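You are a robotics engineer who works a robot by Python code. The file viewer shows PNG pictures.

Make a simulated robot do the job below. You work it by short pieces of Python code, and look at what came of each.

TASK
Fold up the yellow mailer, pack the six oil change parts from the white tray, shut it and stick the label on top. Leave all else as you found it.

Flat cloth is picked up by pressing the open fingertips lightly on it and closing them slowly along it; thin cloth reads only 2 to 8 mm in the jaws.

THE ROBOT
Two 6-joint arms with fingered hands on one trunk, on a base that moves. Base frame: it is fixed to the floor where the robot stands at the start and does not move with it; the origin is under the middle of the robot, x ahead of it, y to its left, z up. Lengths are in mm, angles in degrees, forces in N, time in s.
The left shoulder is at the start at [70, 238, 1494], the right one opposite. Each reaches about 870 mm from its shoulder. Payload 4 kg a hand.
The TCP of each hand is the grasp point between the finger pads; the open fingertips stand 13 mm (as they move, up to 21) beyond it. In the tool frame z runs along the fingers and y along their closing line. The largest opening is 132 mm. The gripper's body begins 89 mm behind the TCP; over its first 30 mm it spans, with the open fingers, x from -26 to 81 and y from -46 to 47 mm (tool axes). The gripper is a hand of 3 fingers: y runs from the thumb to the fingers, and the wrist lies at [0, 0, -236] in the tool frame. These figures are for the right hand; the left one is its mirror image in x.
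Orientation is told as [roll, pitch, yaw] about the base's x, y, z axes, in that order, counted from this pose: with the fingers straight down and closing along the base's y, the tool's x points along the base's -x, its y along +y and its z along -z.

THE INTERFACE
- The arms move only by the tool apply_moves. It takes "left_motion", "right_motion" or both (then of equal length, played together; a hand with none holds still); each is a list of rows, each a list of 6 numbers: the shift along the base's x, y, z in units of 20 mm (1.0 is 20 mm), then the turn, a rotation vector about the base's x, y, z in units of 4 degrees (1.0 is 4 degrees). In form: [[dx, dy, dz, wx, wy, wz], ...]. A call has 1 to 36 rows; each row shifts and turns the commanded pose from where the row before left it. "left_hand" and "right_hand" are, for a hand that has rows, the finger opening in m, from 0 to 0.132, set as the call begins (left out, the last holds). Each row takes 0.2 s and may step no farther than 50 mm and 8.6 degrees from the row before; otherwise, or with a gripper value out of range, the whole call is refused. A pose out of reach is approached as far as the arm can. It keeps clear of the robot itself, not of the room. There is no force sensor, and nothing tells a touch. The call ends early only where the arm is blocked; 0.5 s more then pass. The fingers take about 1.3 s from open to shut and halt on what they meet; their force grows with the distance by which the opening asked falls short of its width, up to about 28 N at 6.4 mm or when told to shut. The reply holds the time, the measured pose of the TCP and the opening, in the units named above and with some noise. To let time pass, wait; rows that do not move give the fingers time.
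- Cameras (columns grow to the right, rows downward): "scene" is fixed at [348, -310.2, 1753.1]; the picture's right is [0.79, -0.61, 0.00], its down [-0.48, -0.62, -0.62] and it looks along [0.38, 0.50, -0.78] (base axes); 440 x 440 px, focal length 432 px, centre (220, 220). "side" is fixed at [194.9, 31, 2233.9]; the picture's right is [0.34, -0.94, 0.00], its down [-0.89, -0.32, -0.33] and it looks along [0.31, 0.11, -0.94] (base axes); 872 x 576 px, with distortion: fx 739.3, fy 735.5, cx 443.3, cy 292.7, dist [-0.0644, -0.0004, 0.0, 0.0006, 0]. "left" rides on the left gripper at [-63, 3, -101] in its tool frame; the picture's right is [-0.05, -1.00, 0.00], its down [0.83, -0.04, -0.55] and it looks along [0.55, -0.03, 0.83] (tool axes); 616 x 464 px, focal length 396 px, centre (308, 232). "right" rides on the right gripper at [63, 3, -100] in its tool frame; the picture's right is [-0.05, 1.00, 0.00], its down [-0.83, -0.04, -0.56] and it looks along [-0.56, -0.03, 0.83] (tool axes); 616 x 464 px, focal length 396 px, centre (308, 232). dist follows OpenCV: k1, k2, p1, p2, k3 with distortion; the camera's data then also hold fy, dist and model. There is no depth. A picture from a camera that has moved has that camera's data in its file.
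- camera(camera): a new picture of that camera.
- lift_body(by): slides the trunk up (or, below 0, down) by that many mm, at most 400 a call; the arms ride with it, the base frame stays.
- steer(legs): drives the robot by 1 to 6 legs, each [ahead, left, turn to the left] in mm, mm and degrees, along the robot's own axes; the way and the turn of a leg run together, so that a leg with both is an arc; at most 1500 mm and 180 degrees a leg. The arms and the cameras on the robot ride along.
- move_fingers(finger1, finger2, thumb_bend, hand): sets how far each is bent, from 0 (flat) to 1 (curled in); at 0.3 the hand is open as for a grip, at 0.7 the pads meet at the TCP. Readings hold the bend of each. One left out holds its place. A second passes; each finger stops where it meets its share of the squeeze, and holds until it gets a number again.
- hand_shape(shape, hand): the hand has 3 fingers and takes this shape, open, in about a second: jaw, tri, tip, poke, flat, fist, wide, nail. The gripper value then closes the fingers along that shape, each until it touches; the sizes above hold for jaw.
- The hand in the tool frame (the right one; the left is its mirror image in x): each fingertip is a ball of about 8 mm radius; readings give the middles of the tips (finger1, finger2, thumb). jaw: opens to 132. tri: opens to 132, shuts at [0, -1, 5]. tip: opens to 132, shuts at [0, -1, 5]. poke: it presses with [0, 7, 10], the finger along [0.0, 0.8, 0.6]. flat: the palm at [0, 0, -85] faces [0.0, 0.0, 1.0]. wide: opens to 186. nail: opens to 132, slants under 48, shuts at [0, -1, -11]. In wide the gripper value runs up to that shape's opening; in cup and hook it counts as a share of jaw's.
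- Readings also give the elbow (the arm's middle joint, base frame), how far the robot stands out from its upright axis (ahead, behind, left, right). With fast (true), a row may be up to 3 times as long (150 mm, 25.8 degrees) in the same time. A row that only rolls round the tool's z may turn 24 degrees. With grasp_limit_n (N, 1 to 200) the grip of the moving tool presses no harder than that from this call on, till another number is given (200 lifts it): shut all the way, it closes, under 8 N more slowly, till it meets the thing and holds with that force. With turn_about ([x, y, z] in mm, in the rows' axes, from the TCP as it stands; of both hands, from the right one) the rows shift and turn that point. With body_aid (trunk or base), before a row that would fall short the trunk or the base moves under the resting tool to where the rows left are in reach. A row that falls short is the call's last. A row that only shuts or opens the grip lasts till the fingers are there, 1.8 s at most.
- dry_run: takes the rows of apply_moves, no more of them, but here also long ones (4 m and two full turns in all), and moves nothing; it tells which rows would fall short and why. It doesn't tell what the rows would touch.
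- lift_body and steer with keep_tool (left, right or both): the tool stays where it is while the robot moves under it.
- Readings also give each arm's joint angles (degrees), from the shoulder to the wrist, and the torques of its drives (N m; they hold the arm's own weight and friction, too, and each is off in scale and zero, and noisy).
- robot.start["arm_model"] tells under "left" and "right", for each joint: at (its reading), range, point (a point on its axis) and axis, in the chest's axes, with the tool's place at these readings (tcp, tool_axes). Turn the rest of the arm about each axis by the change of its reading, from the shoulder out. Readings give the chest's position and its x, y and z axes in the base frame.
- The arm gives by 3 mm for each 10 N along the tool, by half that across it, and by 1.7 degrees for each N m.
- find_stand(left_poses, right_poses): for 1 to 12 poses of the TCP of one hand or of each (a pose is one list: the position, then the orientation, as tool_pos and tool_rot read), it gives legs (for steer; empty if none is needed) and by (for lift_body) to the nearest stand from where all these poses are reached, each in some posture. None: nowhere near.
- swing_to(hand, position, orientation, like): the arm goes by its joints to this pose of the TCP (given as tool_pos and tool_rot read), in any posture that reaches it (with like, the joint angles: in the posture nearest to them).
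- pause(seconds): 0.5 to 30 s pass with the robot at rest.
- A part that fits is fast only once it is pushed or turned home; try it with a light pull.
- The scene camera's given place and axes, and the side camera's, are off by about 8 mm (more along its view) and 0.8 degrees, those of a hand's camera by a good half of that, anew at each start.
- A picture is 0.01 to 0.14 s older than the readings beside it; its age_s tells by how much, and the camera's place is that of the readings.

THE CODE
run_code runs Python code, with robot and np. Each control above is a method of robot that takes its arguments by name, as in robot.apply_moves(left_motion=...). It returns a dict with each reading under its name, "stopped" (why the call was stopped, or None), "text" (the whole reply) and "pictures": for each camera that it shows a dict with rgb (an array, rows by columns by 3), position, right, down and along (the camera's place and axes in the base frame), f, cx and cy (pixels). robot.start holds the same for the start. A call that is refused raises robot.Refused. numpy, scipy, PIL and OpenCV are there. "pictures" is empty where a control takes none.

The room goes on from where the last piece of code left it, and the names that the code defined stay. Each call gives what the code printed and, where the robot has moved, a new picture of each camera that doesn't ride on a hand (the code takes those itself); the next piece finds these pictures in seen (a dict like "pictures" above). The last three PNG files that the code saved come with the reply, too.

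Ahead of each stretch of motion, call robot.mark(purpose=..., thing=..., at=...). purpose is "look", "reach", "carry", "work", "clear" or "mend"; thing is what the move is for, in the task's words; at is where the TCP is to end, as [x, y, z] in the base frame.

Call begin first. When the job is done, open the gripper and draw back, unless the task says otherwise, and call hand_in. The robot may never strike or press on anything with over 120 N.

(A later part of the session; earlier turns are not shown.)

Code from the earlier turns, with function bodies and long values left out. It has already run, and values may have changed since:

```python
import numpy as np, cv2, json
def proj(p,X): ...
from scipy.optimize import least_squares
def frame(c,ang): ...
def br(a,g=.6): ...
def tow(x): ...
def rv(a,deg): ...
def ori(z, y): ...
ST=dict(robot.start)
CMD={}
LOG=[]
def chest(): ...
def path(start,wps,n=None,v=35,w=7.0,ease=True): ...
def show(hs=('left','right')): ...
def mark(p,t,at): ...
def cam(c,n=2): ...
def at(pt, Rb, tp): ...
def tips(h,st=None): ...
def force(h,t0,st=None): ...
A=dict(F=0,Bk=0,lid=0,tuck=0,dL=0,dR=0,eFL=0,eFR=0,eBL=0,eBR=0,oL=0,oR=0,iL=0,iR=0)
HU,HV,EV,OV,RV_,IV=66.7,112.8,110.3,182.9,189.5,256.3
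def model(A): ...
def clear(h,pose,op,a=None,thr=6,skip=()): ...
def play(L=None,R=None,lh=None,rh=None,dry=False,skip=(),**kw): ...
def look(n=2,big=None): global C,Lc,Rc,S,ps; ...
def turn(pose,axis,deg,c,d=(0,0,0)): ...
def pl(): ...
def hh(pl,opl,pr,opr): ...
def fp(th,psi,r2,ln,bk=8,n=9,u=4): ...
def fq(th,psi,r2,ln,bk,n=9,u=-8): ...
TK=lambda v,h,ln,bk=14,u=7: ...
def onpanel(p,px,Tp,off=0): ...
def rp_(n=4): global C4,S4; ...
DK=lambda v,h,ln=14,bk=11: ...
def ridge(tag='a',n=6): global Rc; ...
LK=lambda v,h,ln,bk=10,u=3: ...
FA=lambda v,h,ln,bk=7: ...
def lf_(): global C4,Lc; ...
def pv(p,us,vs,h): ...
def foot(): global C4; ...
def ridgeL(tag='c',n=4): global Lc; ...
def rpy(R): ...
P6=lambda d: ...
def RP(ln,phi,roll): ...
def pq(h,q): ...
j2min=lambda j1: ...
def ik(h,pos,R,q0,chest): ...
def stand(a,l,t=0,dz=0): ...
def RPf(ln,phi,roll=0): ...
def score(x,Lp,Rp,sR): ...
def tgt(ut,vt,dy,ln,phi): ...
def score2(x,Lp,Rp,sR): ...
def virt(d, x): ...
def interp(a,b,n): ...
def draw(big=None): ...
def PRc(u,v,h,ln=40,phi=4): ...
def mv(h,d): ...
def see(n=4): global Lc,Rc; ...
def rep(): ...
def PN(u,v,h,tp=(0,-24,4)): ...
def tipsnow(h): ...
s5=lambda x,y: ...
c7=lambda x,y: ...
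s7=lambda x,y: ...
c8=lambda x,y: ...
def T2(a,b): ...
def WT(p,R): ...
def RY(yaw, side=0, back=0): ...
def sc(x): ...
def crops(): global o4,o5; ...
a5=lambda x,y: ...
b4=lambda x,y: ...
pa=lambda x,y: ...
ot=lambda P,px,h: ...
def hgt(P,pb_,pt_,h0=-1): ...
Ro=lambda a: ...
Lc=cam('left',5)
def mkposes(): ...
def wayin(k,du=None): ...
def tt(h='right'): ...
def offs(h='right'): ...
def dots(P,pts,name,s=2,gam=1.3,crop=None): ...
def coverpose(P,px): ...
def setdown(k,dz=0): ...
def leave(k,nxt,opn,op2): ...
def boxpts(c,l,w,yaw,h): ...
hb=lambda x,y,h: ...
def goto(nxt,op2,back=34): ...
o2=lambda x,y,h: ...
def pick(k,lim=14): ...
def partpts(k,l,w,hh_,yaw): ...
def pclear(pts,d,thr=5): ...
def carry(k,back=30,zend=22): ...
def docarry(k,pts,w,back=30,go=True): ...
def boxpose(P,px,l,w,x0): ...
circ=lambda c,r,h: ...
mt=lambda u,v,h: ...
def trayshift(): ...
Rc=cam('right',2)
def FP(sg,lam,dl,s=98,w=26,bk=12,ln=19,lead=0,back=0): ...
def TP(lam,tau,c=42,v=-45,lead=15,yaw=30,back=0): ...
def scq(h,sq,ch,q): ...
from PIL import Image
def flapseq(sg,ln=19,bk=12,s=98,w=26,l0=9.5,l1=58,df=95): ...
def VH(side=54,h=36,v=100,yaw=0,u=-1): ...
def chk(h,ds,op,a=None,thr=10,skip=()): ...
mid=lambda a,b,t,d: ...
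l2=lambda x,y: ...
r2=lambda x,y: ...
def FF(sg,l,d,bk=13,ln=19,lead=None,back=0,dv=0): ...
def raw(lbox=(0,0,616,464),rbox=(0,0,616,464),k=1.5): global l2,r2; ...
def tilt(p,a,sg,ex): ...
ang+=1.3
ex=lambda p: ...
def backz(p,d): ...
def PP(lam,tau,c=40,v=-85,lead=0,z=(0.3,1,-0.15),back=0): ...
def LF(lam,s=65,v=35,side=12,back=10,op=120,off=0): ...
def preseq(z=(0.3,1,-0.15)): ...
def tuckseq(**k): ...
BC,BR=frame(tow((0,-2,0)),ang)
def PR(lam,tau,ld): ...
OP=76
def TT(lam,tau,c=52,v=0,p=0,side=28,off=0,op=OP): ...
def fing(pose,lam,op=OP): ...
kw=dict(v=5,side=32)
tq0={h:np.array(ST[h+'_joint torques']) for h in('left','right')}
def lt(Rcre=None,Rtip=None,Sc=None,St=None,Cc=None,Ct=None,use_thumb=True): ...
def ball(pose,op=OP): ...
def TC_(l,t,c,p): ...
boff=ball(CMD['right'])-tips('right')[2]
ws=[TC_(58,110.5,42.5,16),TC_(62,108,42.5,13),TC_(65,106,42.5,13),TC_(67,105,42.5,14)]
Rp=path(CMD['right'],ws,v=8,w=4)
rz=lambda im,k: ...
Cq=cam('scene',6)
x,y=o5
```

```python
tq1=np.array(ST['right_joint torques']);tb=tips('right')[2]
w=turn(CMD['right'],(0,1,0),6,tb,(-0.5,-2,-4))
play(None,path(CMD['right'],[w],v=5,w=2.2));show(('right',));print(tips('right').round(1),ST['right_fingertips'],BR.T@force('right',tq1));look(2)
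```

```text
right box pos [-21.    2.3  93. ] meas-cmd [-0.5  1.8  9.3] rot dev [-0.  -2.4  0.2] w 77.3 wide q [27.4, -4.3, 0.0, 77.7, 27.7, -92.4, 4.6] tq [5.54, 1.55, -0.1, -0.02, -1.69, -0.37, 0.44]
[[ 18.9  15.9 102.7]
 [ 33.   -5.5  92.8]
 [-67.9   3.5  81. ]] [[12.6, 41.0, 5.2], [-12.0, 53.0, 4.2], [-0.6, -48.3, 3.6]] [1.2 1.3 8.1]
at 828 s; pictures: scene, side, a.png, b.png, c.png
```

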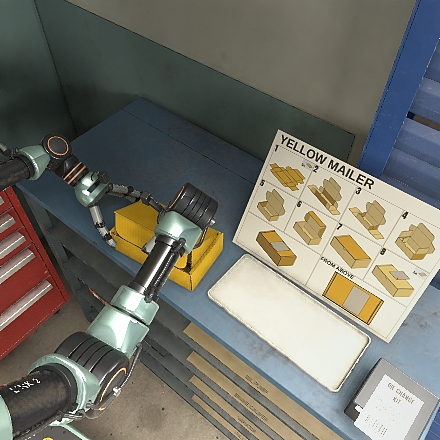

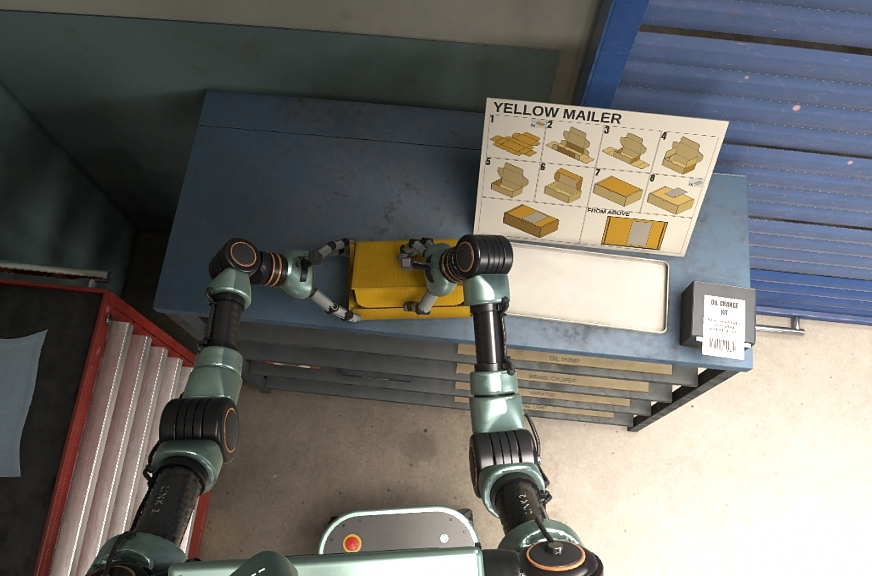

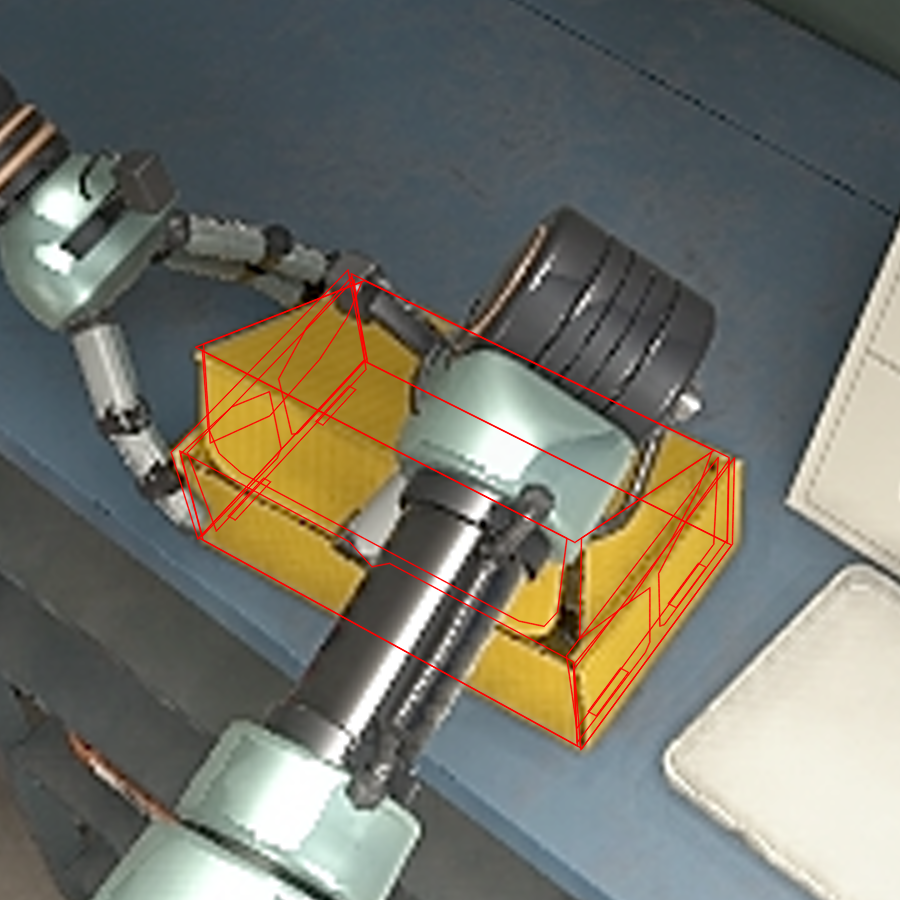

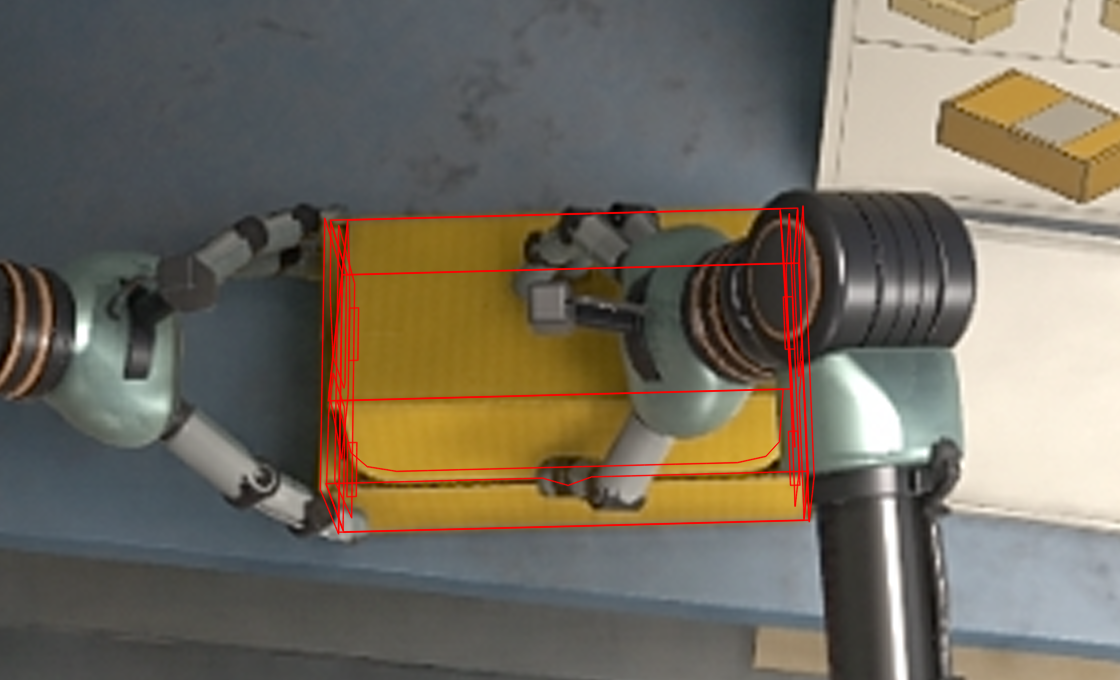

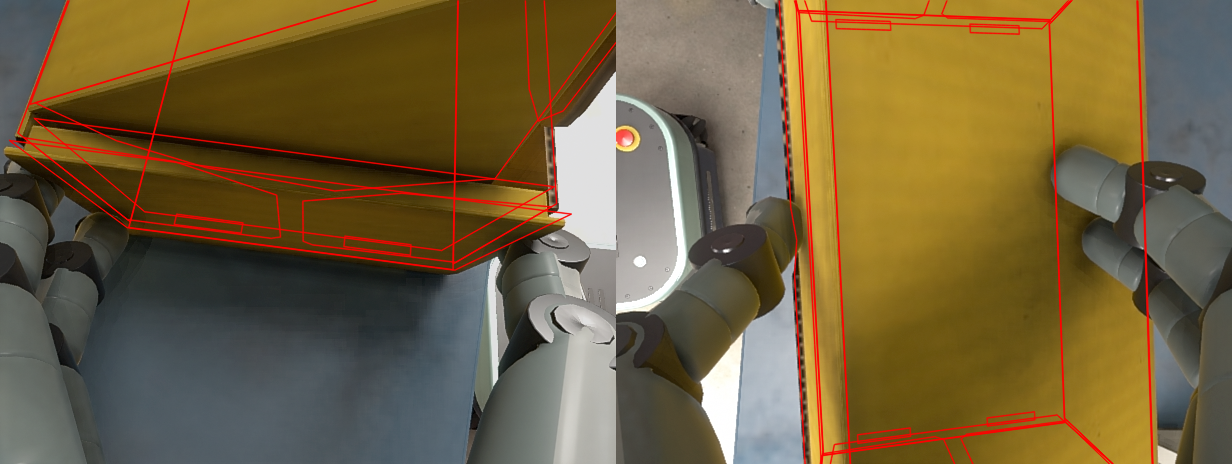

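```python
Cq=cam('scene',8);Sq=cam('side',8);Lq=cam('left',4);Rq=cam('right',4);x,y=o5
Image.fromarray(np.hstack([rz(Cq['rgb'][y+80:y+155,x+90:x+160],10),rz(Cq['rgb'][y+50:y+125,x+20:x+90],10)])).save('a.png')
x,y=o4;Image.fromarray(rz(Sq['rgb'][y+45:y+140,x+72:x+212],10)).save('b.png')
g=lambda im,k=.6:(255*(im/255.)**k).astype(np.uint8)
Image.fromarray(np.hstack([g(rz(Lq['rgb'][0:300,400:616],3)),rz(Rq['rgb'][0:225,140:240],4),rz(Rq['rgb'][239:464,150:250],4)])).save('c.png')
```

```text
at 828 s; pictures: a.png, b.png, c.png
```

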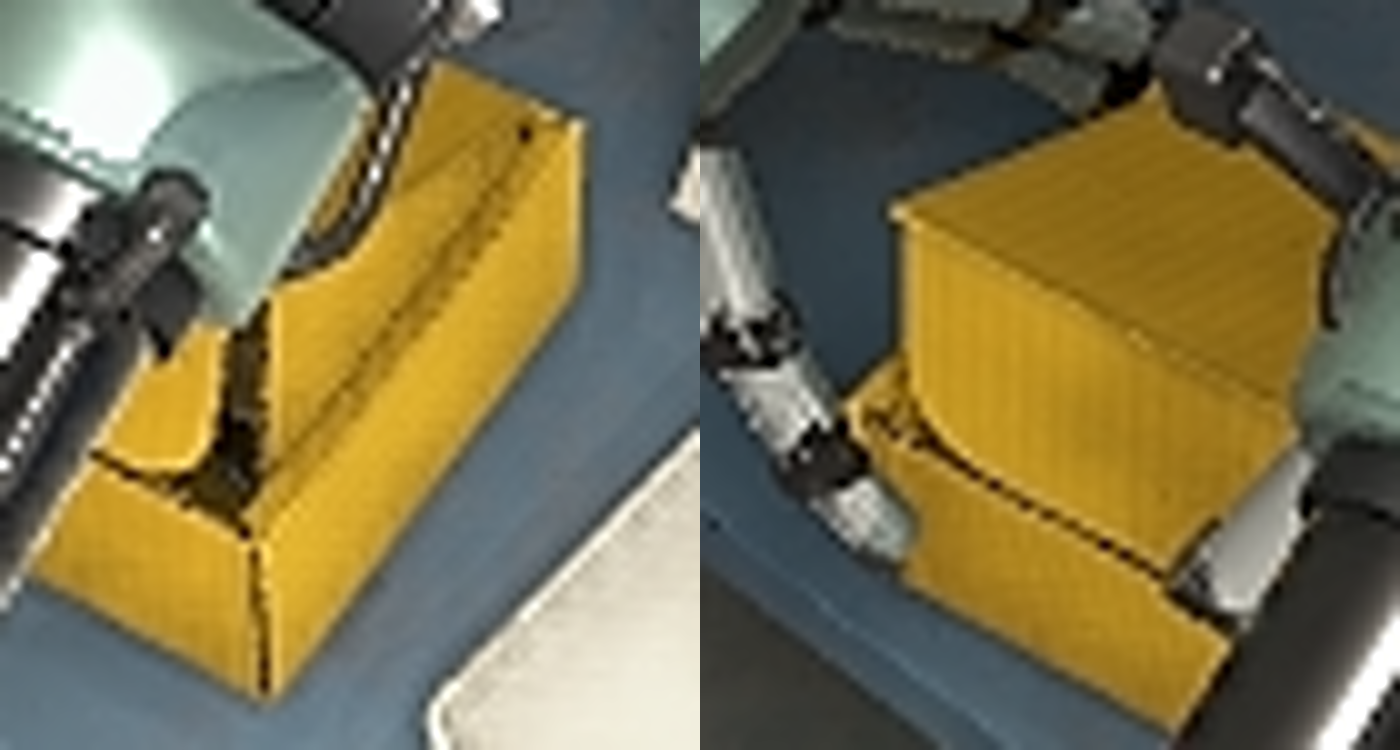

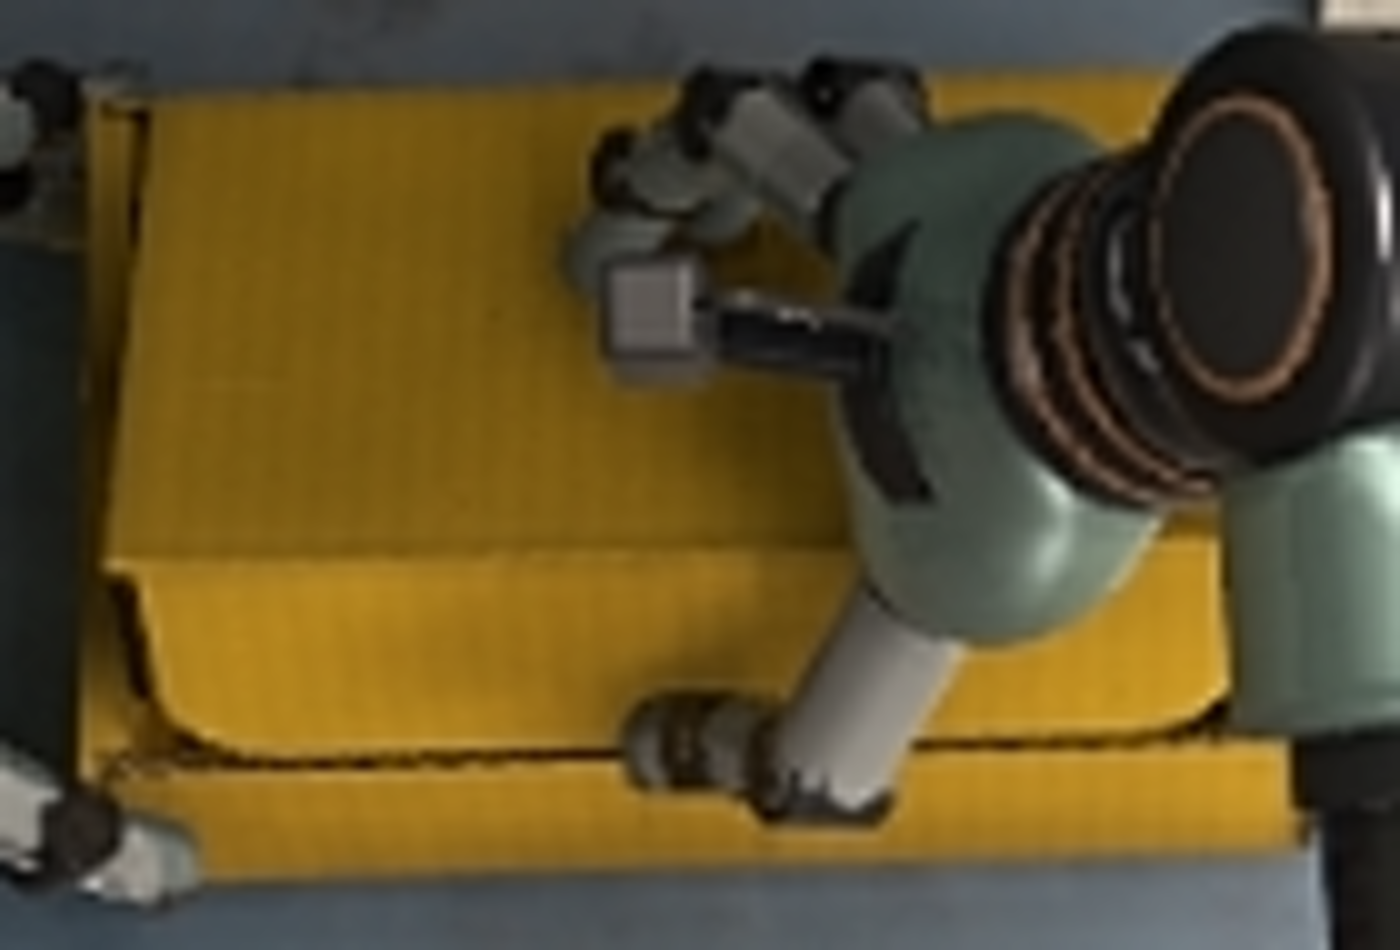

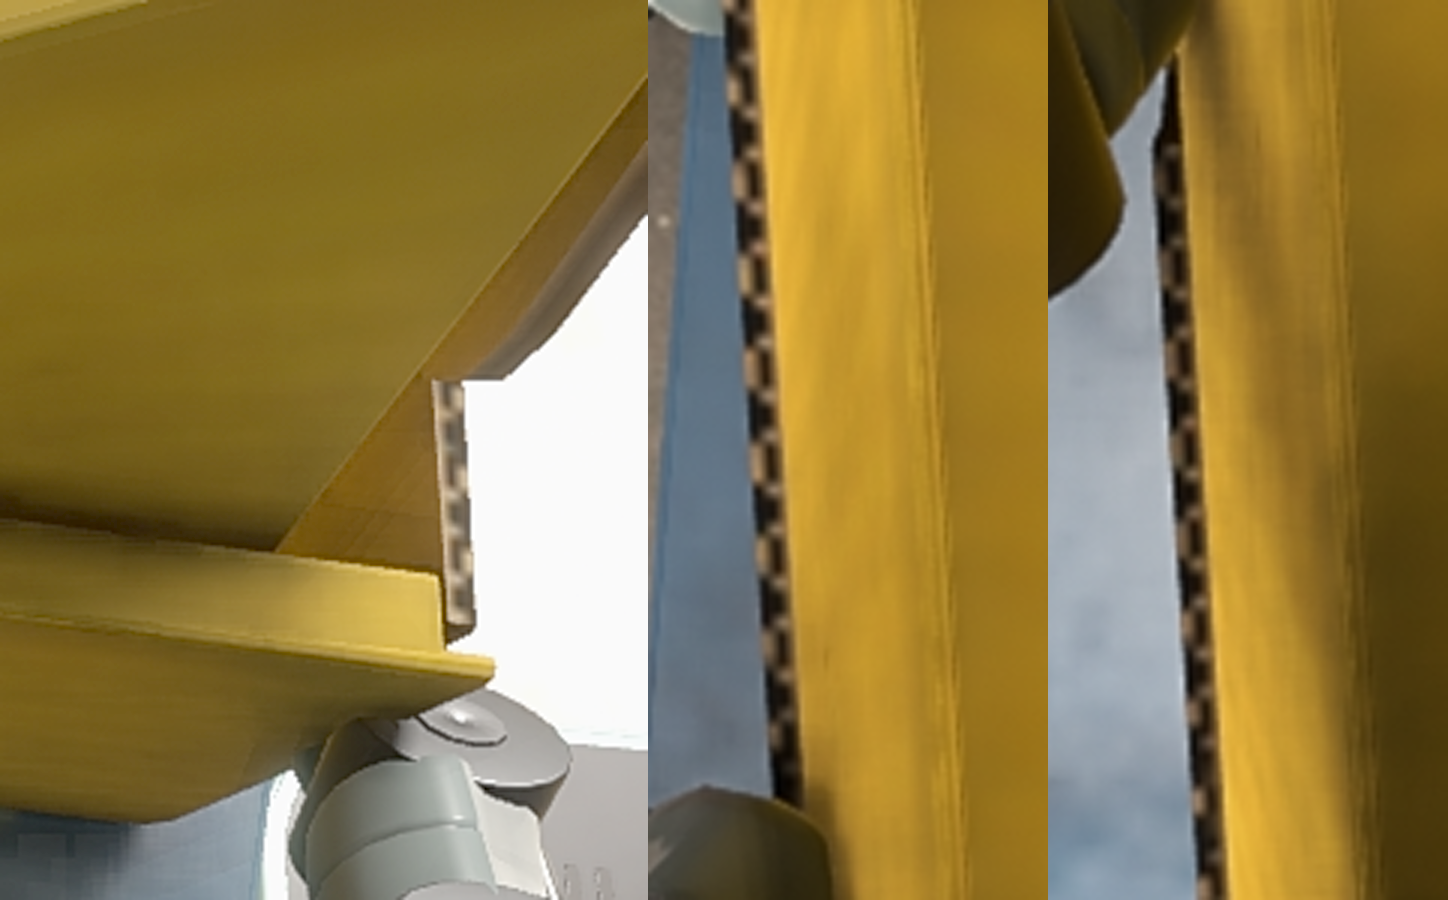

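```python
p,R=CMD['right'];w=(p-R[:,1]*8+[0,0,-1],R)
play(None,[w],None,92);show();print(tips('right').round(1),ST['right_fingertips'],BR.T@force('right',tq1));A.update(lid=67,tuck=103);look(2)
```

```text
left box pos [ -4.6 113.2  40.1] meas-cmd [-1.7 -0.5  3.1] rot dev [-0.1  0.2  0.2] w 129.6 wide q [42.5, -2.7, 0.0, 34.3, 49.5, -77.6, -6.8] tq [12.84, -0.51, -0.09, 4.83, 0.03, -0.87, -0.21]
right box pos [-28.7   3.3  89.2] meas-cmd [-0.4  2.7  7.6] rot dev [-0.1 -2.1  0.1] w 88.1 wide q [25.9, -4.4, 0.0, 78.8, 27.4, -92.6, 4.6] tq [8.07, -0.69, -0.12, 2.45, -0.87, -0.2, 0.35]
[[ 23.   16.3 100.4]
 [ 31.4  -4.   90.2]
 [-82.8   5.6  76.6]] [[12.0, 52.9, 5.2], [-11.3, 59.4, 4.2], [0.5, -55.4, 3.9]] [ 1.3 -0.3  2.5]
at 829 s; pictures: scene, side, a.png, b.png, c.png
```

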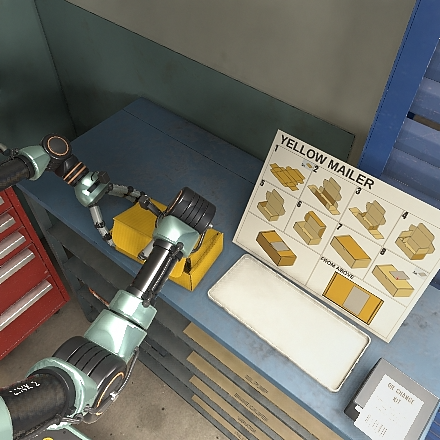

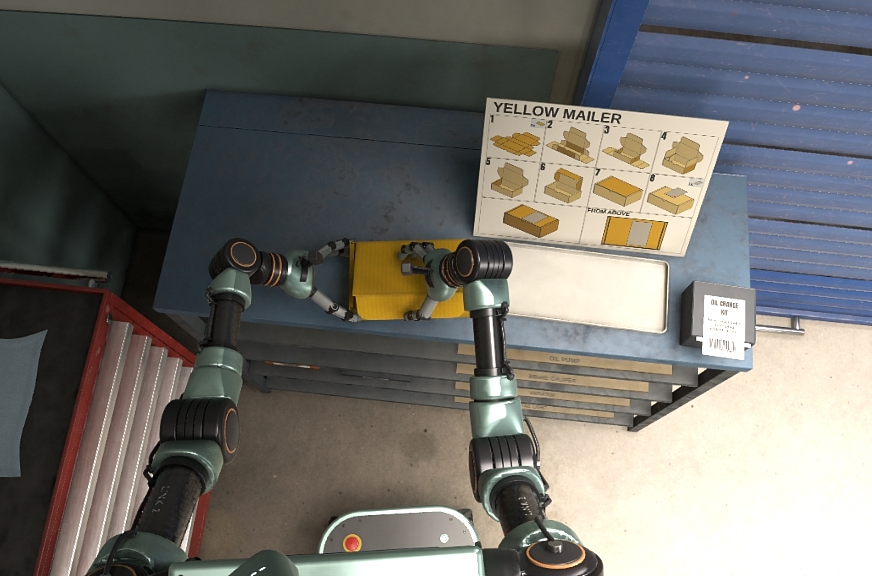

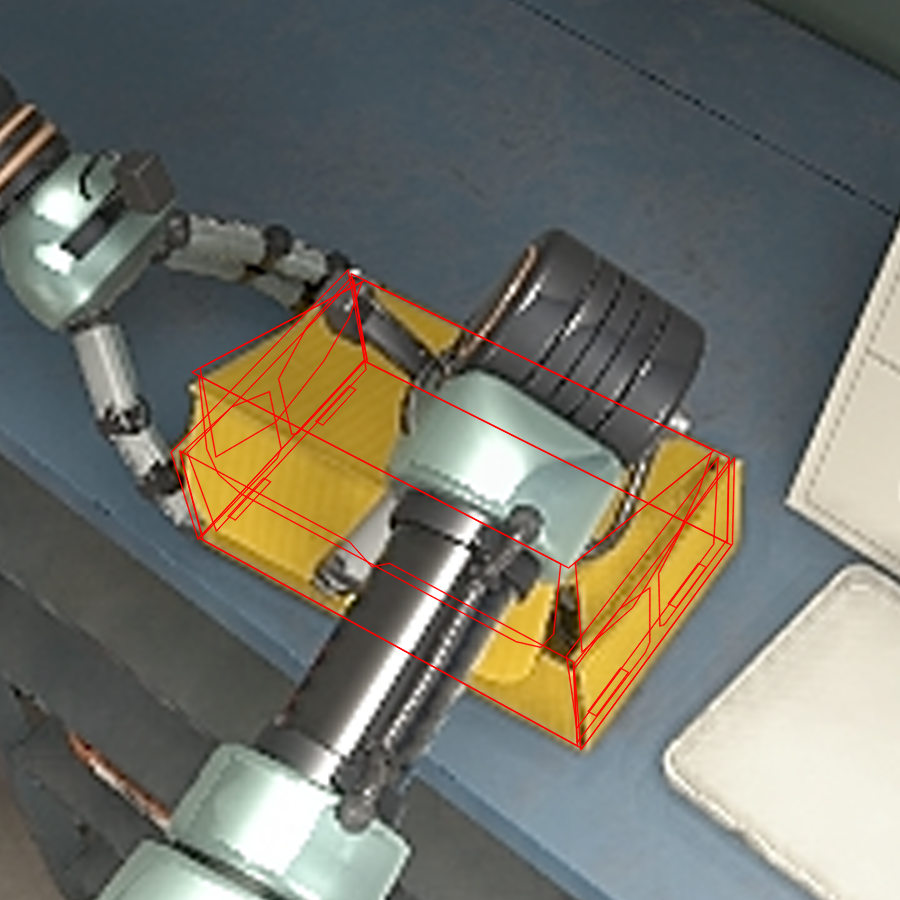

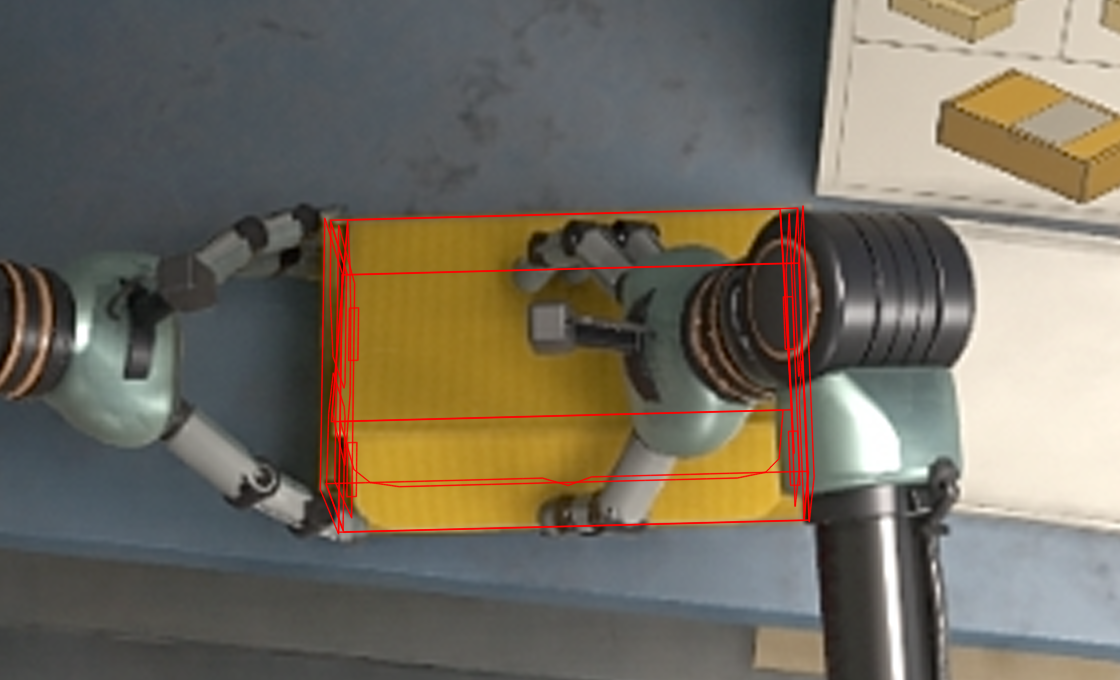

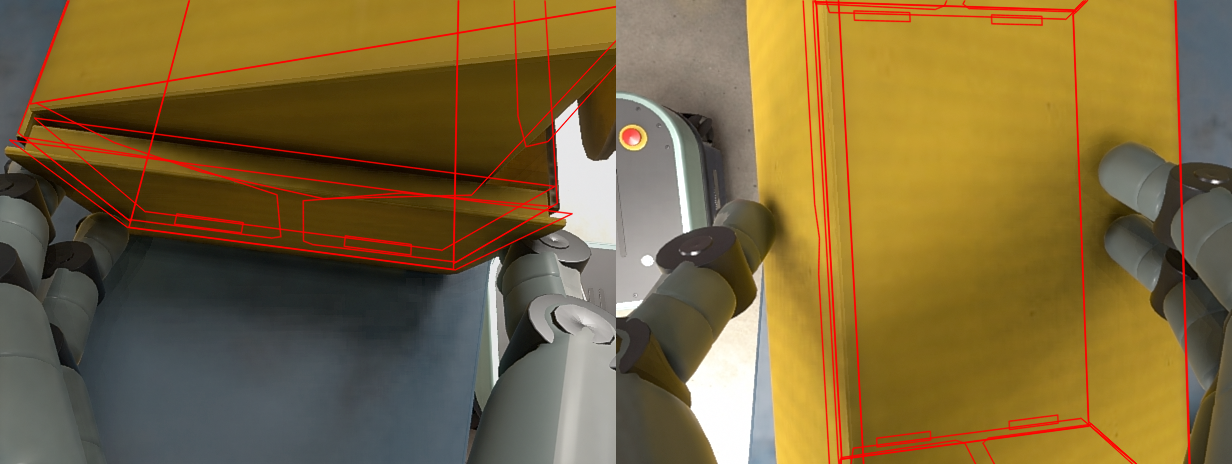

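```python
Cq=cam('scene',8);Sq=cam('side',8);Lq=cam('left',4);Rq=cam('right',4);x,y=o5
Image.fromarray(np.hstack([rz(Cq['rgb'][y+80:y+155,x+90:x+160],10),rz(Cq['rgb'][y+50:y+125,x+20:x+90],10)])).save('a.png')
x,y=o4;Image.fromarray(rz(Sq['rgb'][y+45:y+140,x+72:x+212],10)).save('b.png')
Image.fromarray(g(rz(Lq['rgb'][0:300,0:616],2.5))).save('c.png')
```

```text
at 829 s; pictures: a.png, b.png, c.png
```

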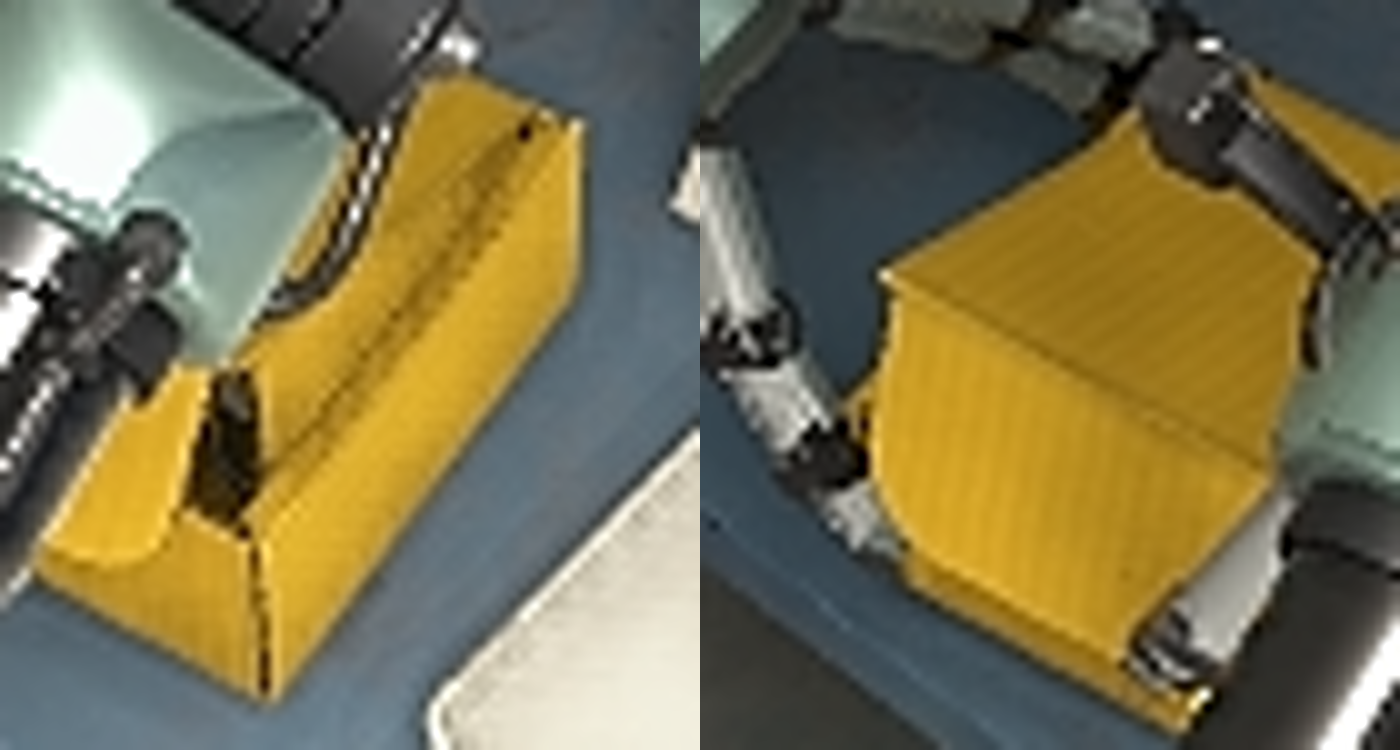

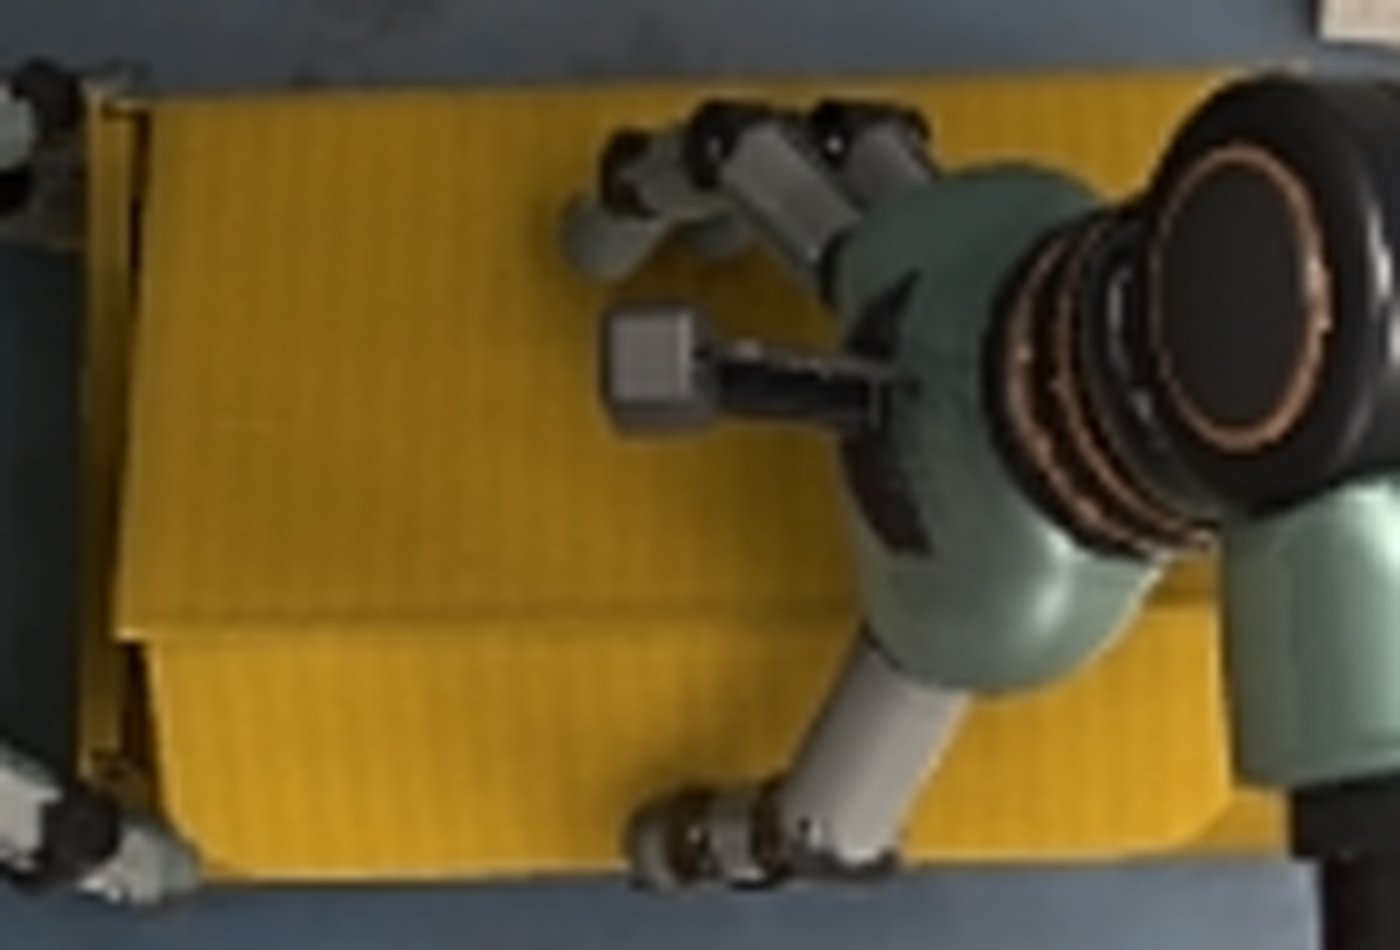

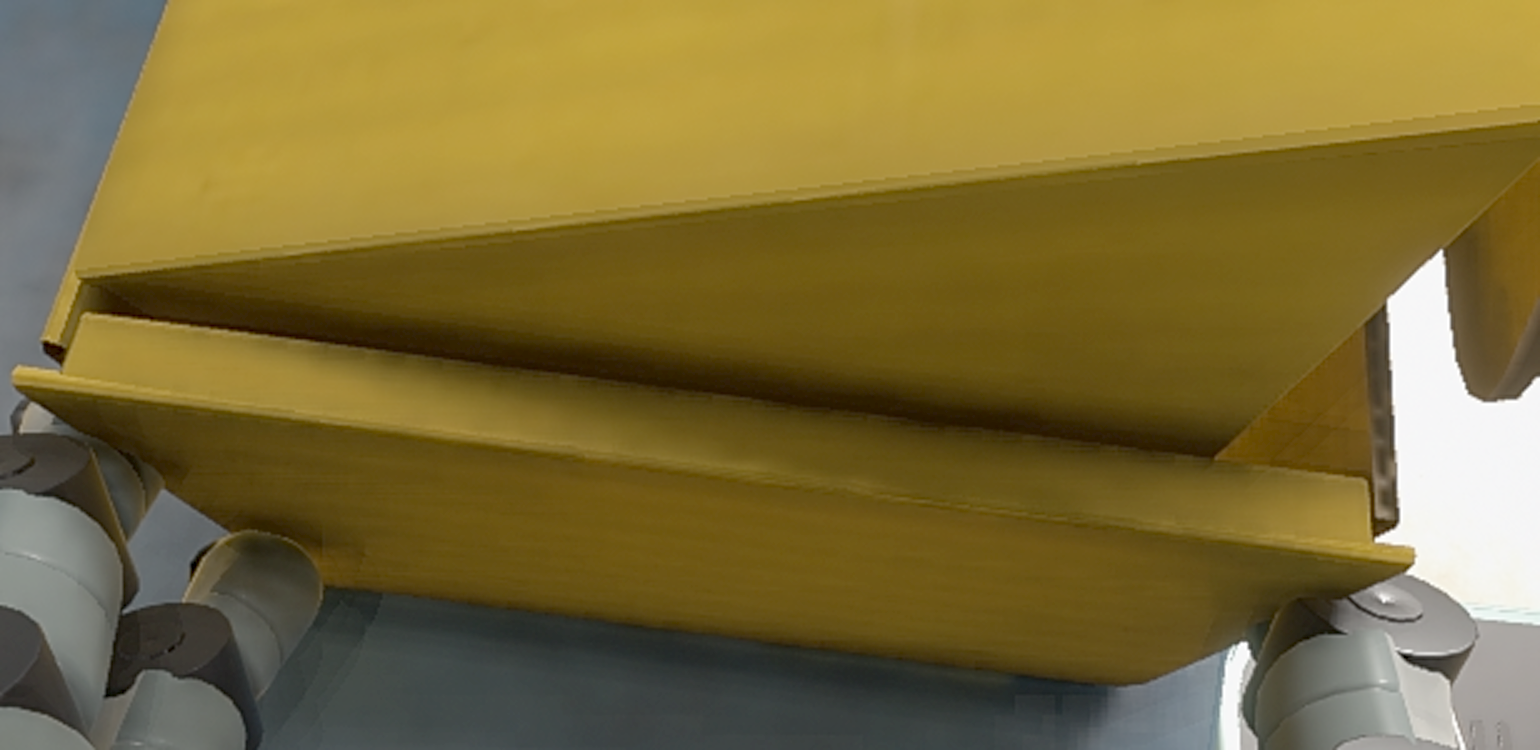

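```python
def lres(P,a,b,px):
    a,b=proj(P,tow(np.array([a,b])));d=(b-a)/np.linalg.norm(b-a);return float(d[0]*(px[1]-a[1])-d[1]*(px[0]-a[0]))
c1=lambda x,y:(o5[0]+90+x/10-.5,o5[1]+80+y/10-.5);c2=lambda x,y:(o5[0]+20+(x-700)/10-.5,o5[1]+50+y/10-.5);s10=lambda x,y:(o4[0]+72+x/10-.5,o4[1]+45+y/10-.5);l25=lambda x,y:(x/2.5-.3,y/2.5-.3)
def f(x,vb=False):
    T=model({**A,'lid':x[0],'tuck':x[1],'dz':x[3],'F':x[5]})[1];pt=lambda k,u,v,t=0:(T[k]@[u,v,t,1])[:3]+[x[4],0,0];L=264.5+x[2]
    V=lambda k,u,t,v0=-40,v1=60:(pt(k,u,v0,t),pt(k,u,v1,t))
    r=list(proj(Cq,tow(pt('lid',264.5,103,-2)))[0]-c2(884,274))+list(proj(Sq,tow(pt('lid',264.5,103,-2)))[0]-s10(119,633))
    r+=[lres(Lq,pt('lid',140,102,-2.3),pt('lid',250,102,-2.3),l25(*p))/4 for p in((85,270),(1540,104))]
    r+=[lres(Lq,*V('tuck',L,0),l25(1447,280))/4,lres(Rq,*V('tuck',L,-2.3),(133,40))/3,lres(Rq,*V('tuck',L,-2.3),(146,440))/3,lres(Sq,*V('tuck',L,-2.3),s10(300,876)),lres(Sq,*V('tuck',L,-2.3),s10(1100,858)),lres(Cq,*V('tuck',L,-1),c2(1050,628))]
    r+=[lres(Lq,*V('F',-136.2,0,60,110),l25(1368,400))/4,lres(Lq,*V('F',-136.2,-2.3,60,110),l25(1392,400))/4]
    r+=list((proj(Lq,tow(pt('oL',67.5,OV,-2)))[0]-l25(14,378))/4)+list((proj(Lq,tow(pt('oL',-67.5,OV,-2)))[0]-l25(1414,556))/4)
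    r+=list(proj(Cq,tow(pt('F',-136.2,-EV,-2)))[0]-c1(248,538))
    th=tips('right')[2]-[x[4],0,0];r+=[((th-T['tuck'][:3,3])@T['tuck'][:3,2]+10.8)/1.5]
    if vb:print(np.round(r,1),'tip',pt('tuck',L,0).round(1),'wall top',pt('F',-136.2,0).round(1),'crease',pt('lid',264.5,0).round(1),'thumb',((th-T['tuck'][:3,3])@T['tuck'][:3,:3]-[264.5,0,0]).round(1))
    return r
o=least_squares(f,[70,85,63.5,0,0,91.8],loss='soft_l1');print(o.x.round(1));f(o.x,True);
```

```text
[70.8 81.3 61.8 -1.8  0.8 91.7]
[-0.2 -0.4 -1.1 -0.5  1.7 -0.4  0.2  0.4 -3.4  0.6  0.4 -0.5  0.1 -0.   0.7 -0.1 -0.4  0.3 -0.4 -0.5  0.6] tip [-83.   0.  55.] wall top [-63.9   0.   67.7] crease [-54.1   0.  109.6] thumb [42.6  5.6 -9.9]
at 829 s; pictures: none, as the robot has not moved
```

```python
A.update(dz=-1.8,lid=70.8,tuck=81.3,F=91.7);BC,BR=frame(tow((0.6,0,0)),ang)
OP=62;kw=dict(v=3,side=32,op=OP)
k92=dict(v=3,side=32,op=92)
ws=[TT(62,76,43.5,p=16,**k92),TT(52,65,44,p=14,**k92),TT(44,57,42,p=10,off=5,**k92)]
for w,l in zip(ws,(62,52,44)):print(ball(w,92).round(1),fing(w,l,92).tolist())
print(ball(CMD['right'],92).round(1))
Rp=path(CMD['right'],ws,v=16,w=5);print(len(Rp))
mark('mend','tuck flap of the yellow mailer',ws[-1][0]);play(None,Rp);show(('right',));print(tips('right').round(1),ST['right_fingertips']);A.update(lid=44,tuck=57);look(2)
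```

```text
[-84.2   3.  102.8] [[75.9, 30.7], [67.1, 21.6]]
[-78.9   3.  136.4] [[95.2, 44.6], [85.1, 36.7]]
[-67.    3.  167.6] [[109.3, 57.4], [98.8, 50.3]]
[-82.9   3.   70.1]
8
right box pos [-16.9   1.6 182.3] meas-cmd [-3.4  1.1  1.3] rot dev [ 0.   0.1 -0.2] w 92.6 wide q [33.1, -4.7, 0.0, 85.4, 28.3, -104.4, 12.0] tq [13.9, -1.75, -0.09, 5.12, 0.15, 0.46, -0.03]
[[ 36.8  14.8 193.4]
 [ 37.7  -6.1 181.7]
 [-70.9   4.3 169.8]] [[12.2, 54.7, 5.6], [-11.7, 53.7, 4.5], [0.5, -55.4, 3.9]]
at 831 s; pictures: scene, side, a.png, b.png, c.png
```

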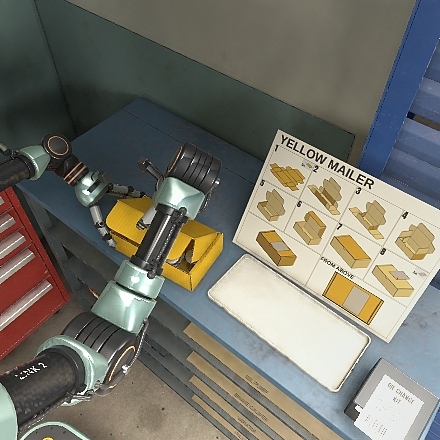

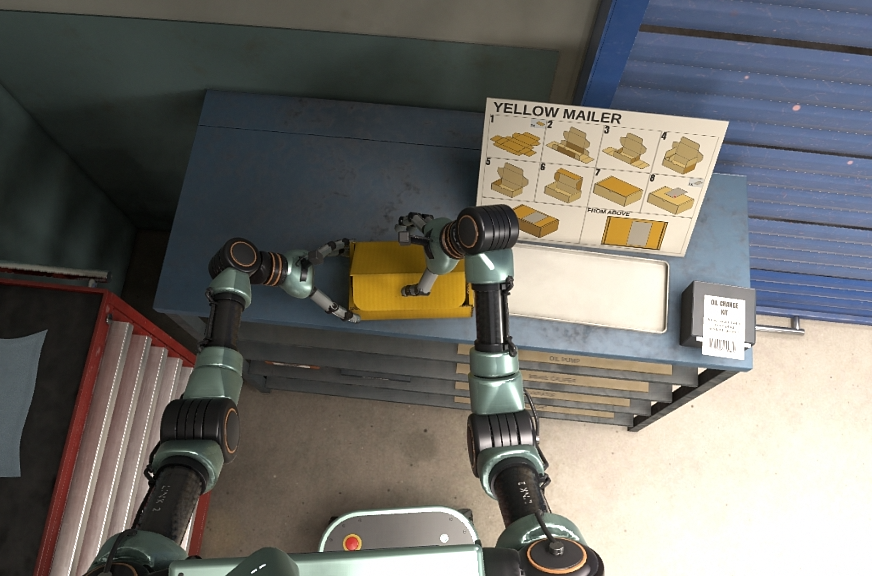

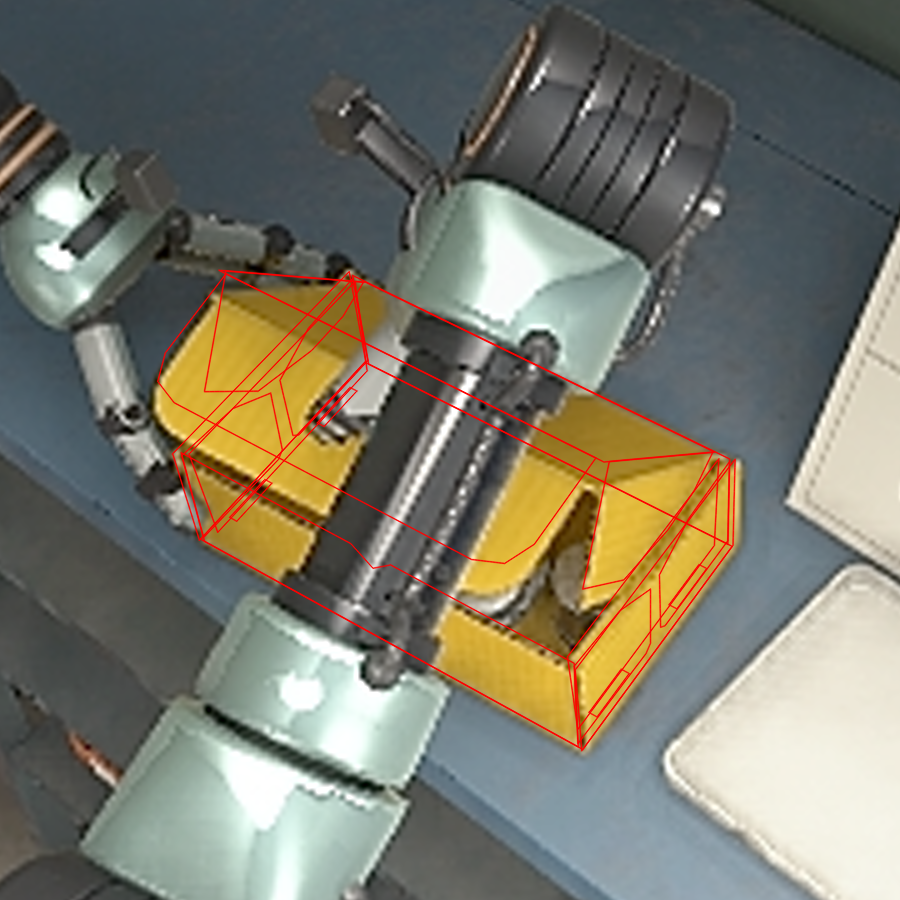

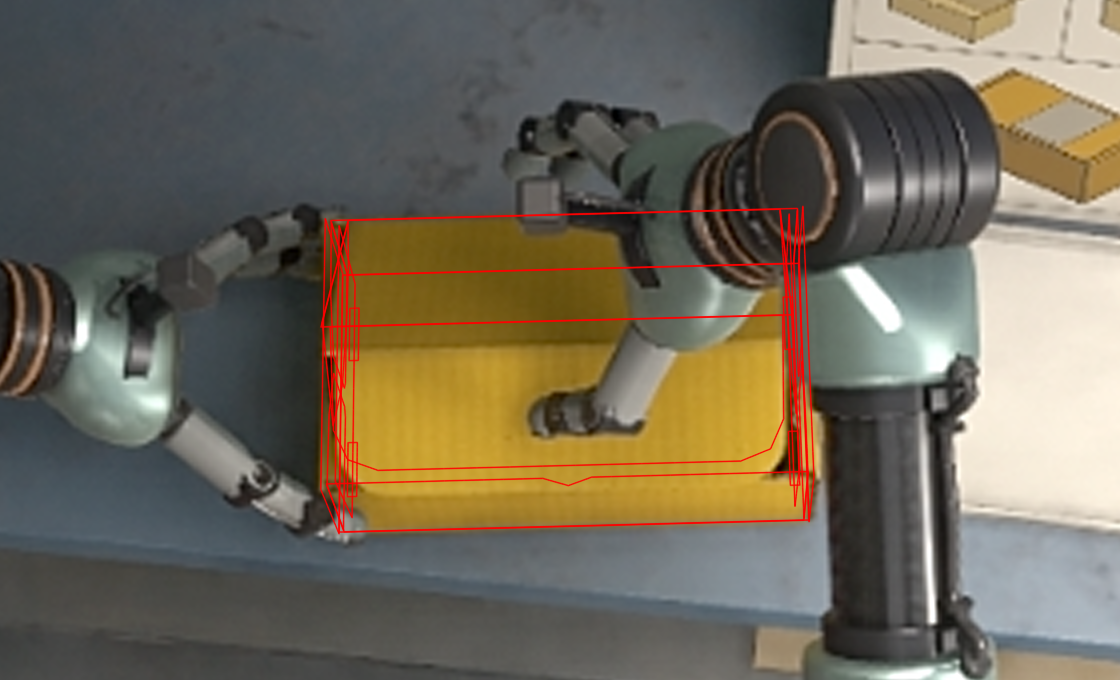

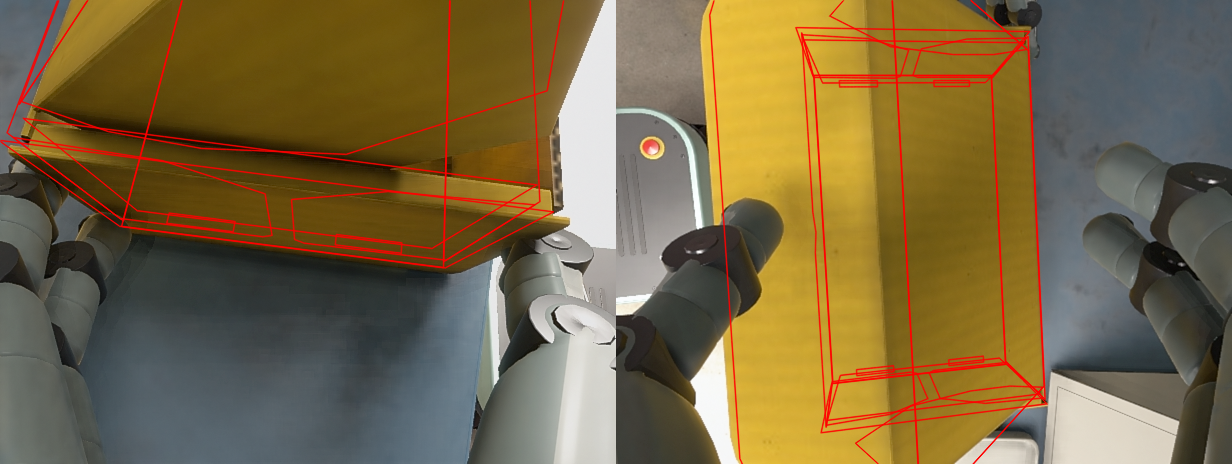

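```python
lt(Rcre=(880-616,232),Rtip=(706-616,100),Sc=(340,352),St=(420,495),Cc=(215,294),use_thumb=False)
def TT(lam,tau,c=52,v=0,p=0,side=28,off=0,op=OP):
    _,T=model({**A,'lid':lam,'tuck':tau});M=T['tuck'];P=(M@[264.5+c,v,-2-8.5-off,1])[:3]
    R=rv((0,-1,0),p)@ori((0,np.sin(np.radians(side)),-np.cos(np.radians(side))),(1,0,0));return at(P,R,(0,-(op/2+9),4))
way=[(A['lid'],A['tuck'],35,12),(53,72,34,20),(55,88,33,26),(55.5,102,32,28),(56,113,31,27),(60,112,31,24),(64,109,31,23),(68,106,31,23),(72,103,31,25)]
ws=[TT(l,t,c,p=p,**kw) for l,t,c,p in way]
print(scq('right',ws,chest(),np.array(ST['right_joint angles']))[0])
for w,x in zip(ws,way):print(np.round(x,0),ball(w,OP).round(1),fing(w,x[0],OP).tolist(),clear('right',w,OP,{'lid':x[0],'tuck':x[1]},thr=5),(model({**A,'lid':x[0],'tuck':x[1]})[1]['tuck']@[326.5,0,-2.3,1])[[0,2]].round(1))
```

```text
lid,tuck [50.  57.2] res [-0.3  0.  -0.5  0.6  0.4] thumb c,n [ 31.6   4.3 -30.4] tip [-92.5 -78.  131.4]
[6, 4, 4, 4, 4, 4, 4, 4, 4]
[50. 57. 35. 12.] [-68.2   3.4 149.3] [[112.5, 32.1], [102.4, 24.3]] ['tuck:Ttip -1'] [-91.8 134.1]
[53 72 34 20] [-69.8   3.4 133.3] [[111.0, 30.3], [100.3, 23.4]] ['tuck:Ttip -1'] [-88.2 111.1]
[55 88 33 26] [-66.7   3.4 120.5] [[107.1, 29.3], [96.0, 23.1]] ['tuck:Ttip -1'] [-77.9  93. ]
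[ 56. 102.  32.  28.] [-61.    3.4 114.1] [[101.0, 29.3], [89.7, 23.4]] ['tuck:Ttip -1'] [-65.2  83.8]
[ 56 113  31  27] [-55.9   3.4 110.3] [[93.0, 29.3], [81.9, 23.1]] ['tuck:Ttip -1'] [-54.1  78.8]
[ 60 112  31  24] [-59.2   3.4 101.9] [[85.1, 24.6], [74.8, 17.1]] ['tuck:Ttip -1'] [-55.7  70.6]
[ 64 109  31  23] [-62.9   3.4  93.7] [[81.1, 20.7], [71.5, 12.3]] ['tuck:Ttip -1'] [-58.8  62.5]
[ 68 106  31  23] [-66.1   3.4  85.2] [[78.5, 17.2], [69.5, 8.3]] ['tuck:Ttip -1'] [-61.4  54.1]
[ 72 103  31  25] [-68.6   3.4  76.6] [[78.1, 15.5], [69.4, 6.2]] ['F:Ttip 2', 'tuck:Ttip -1'] [-63.4  45.5]
at 831 s; pictures: none, as the robot has not moved
```

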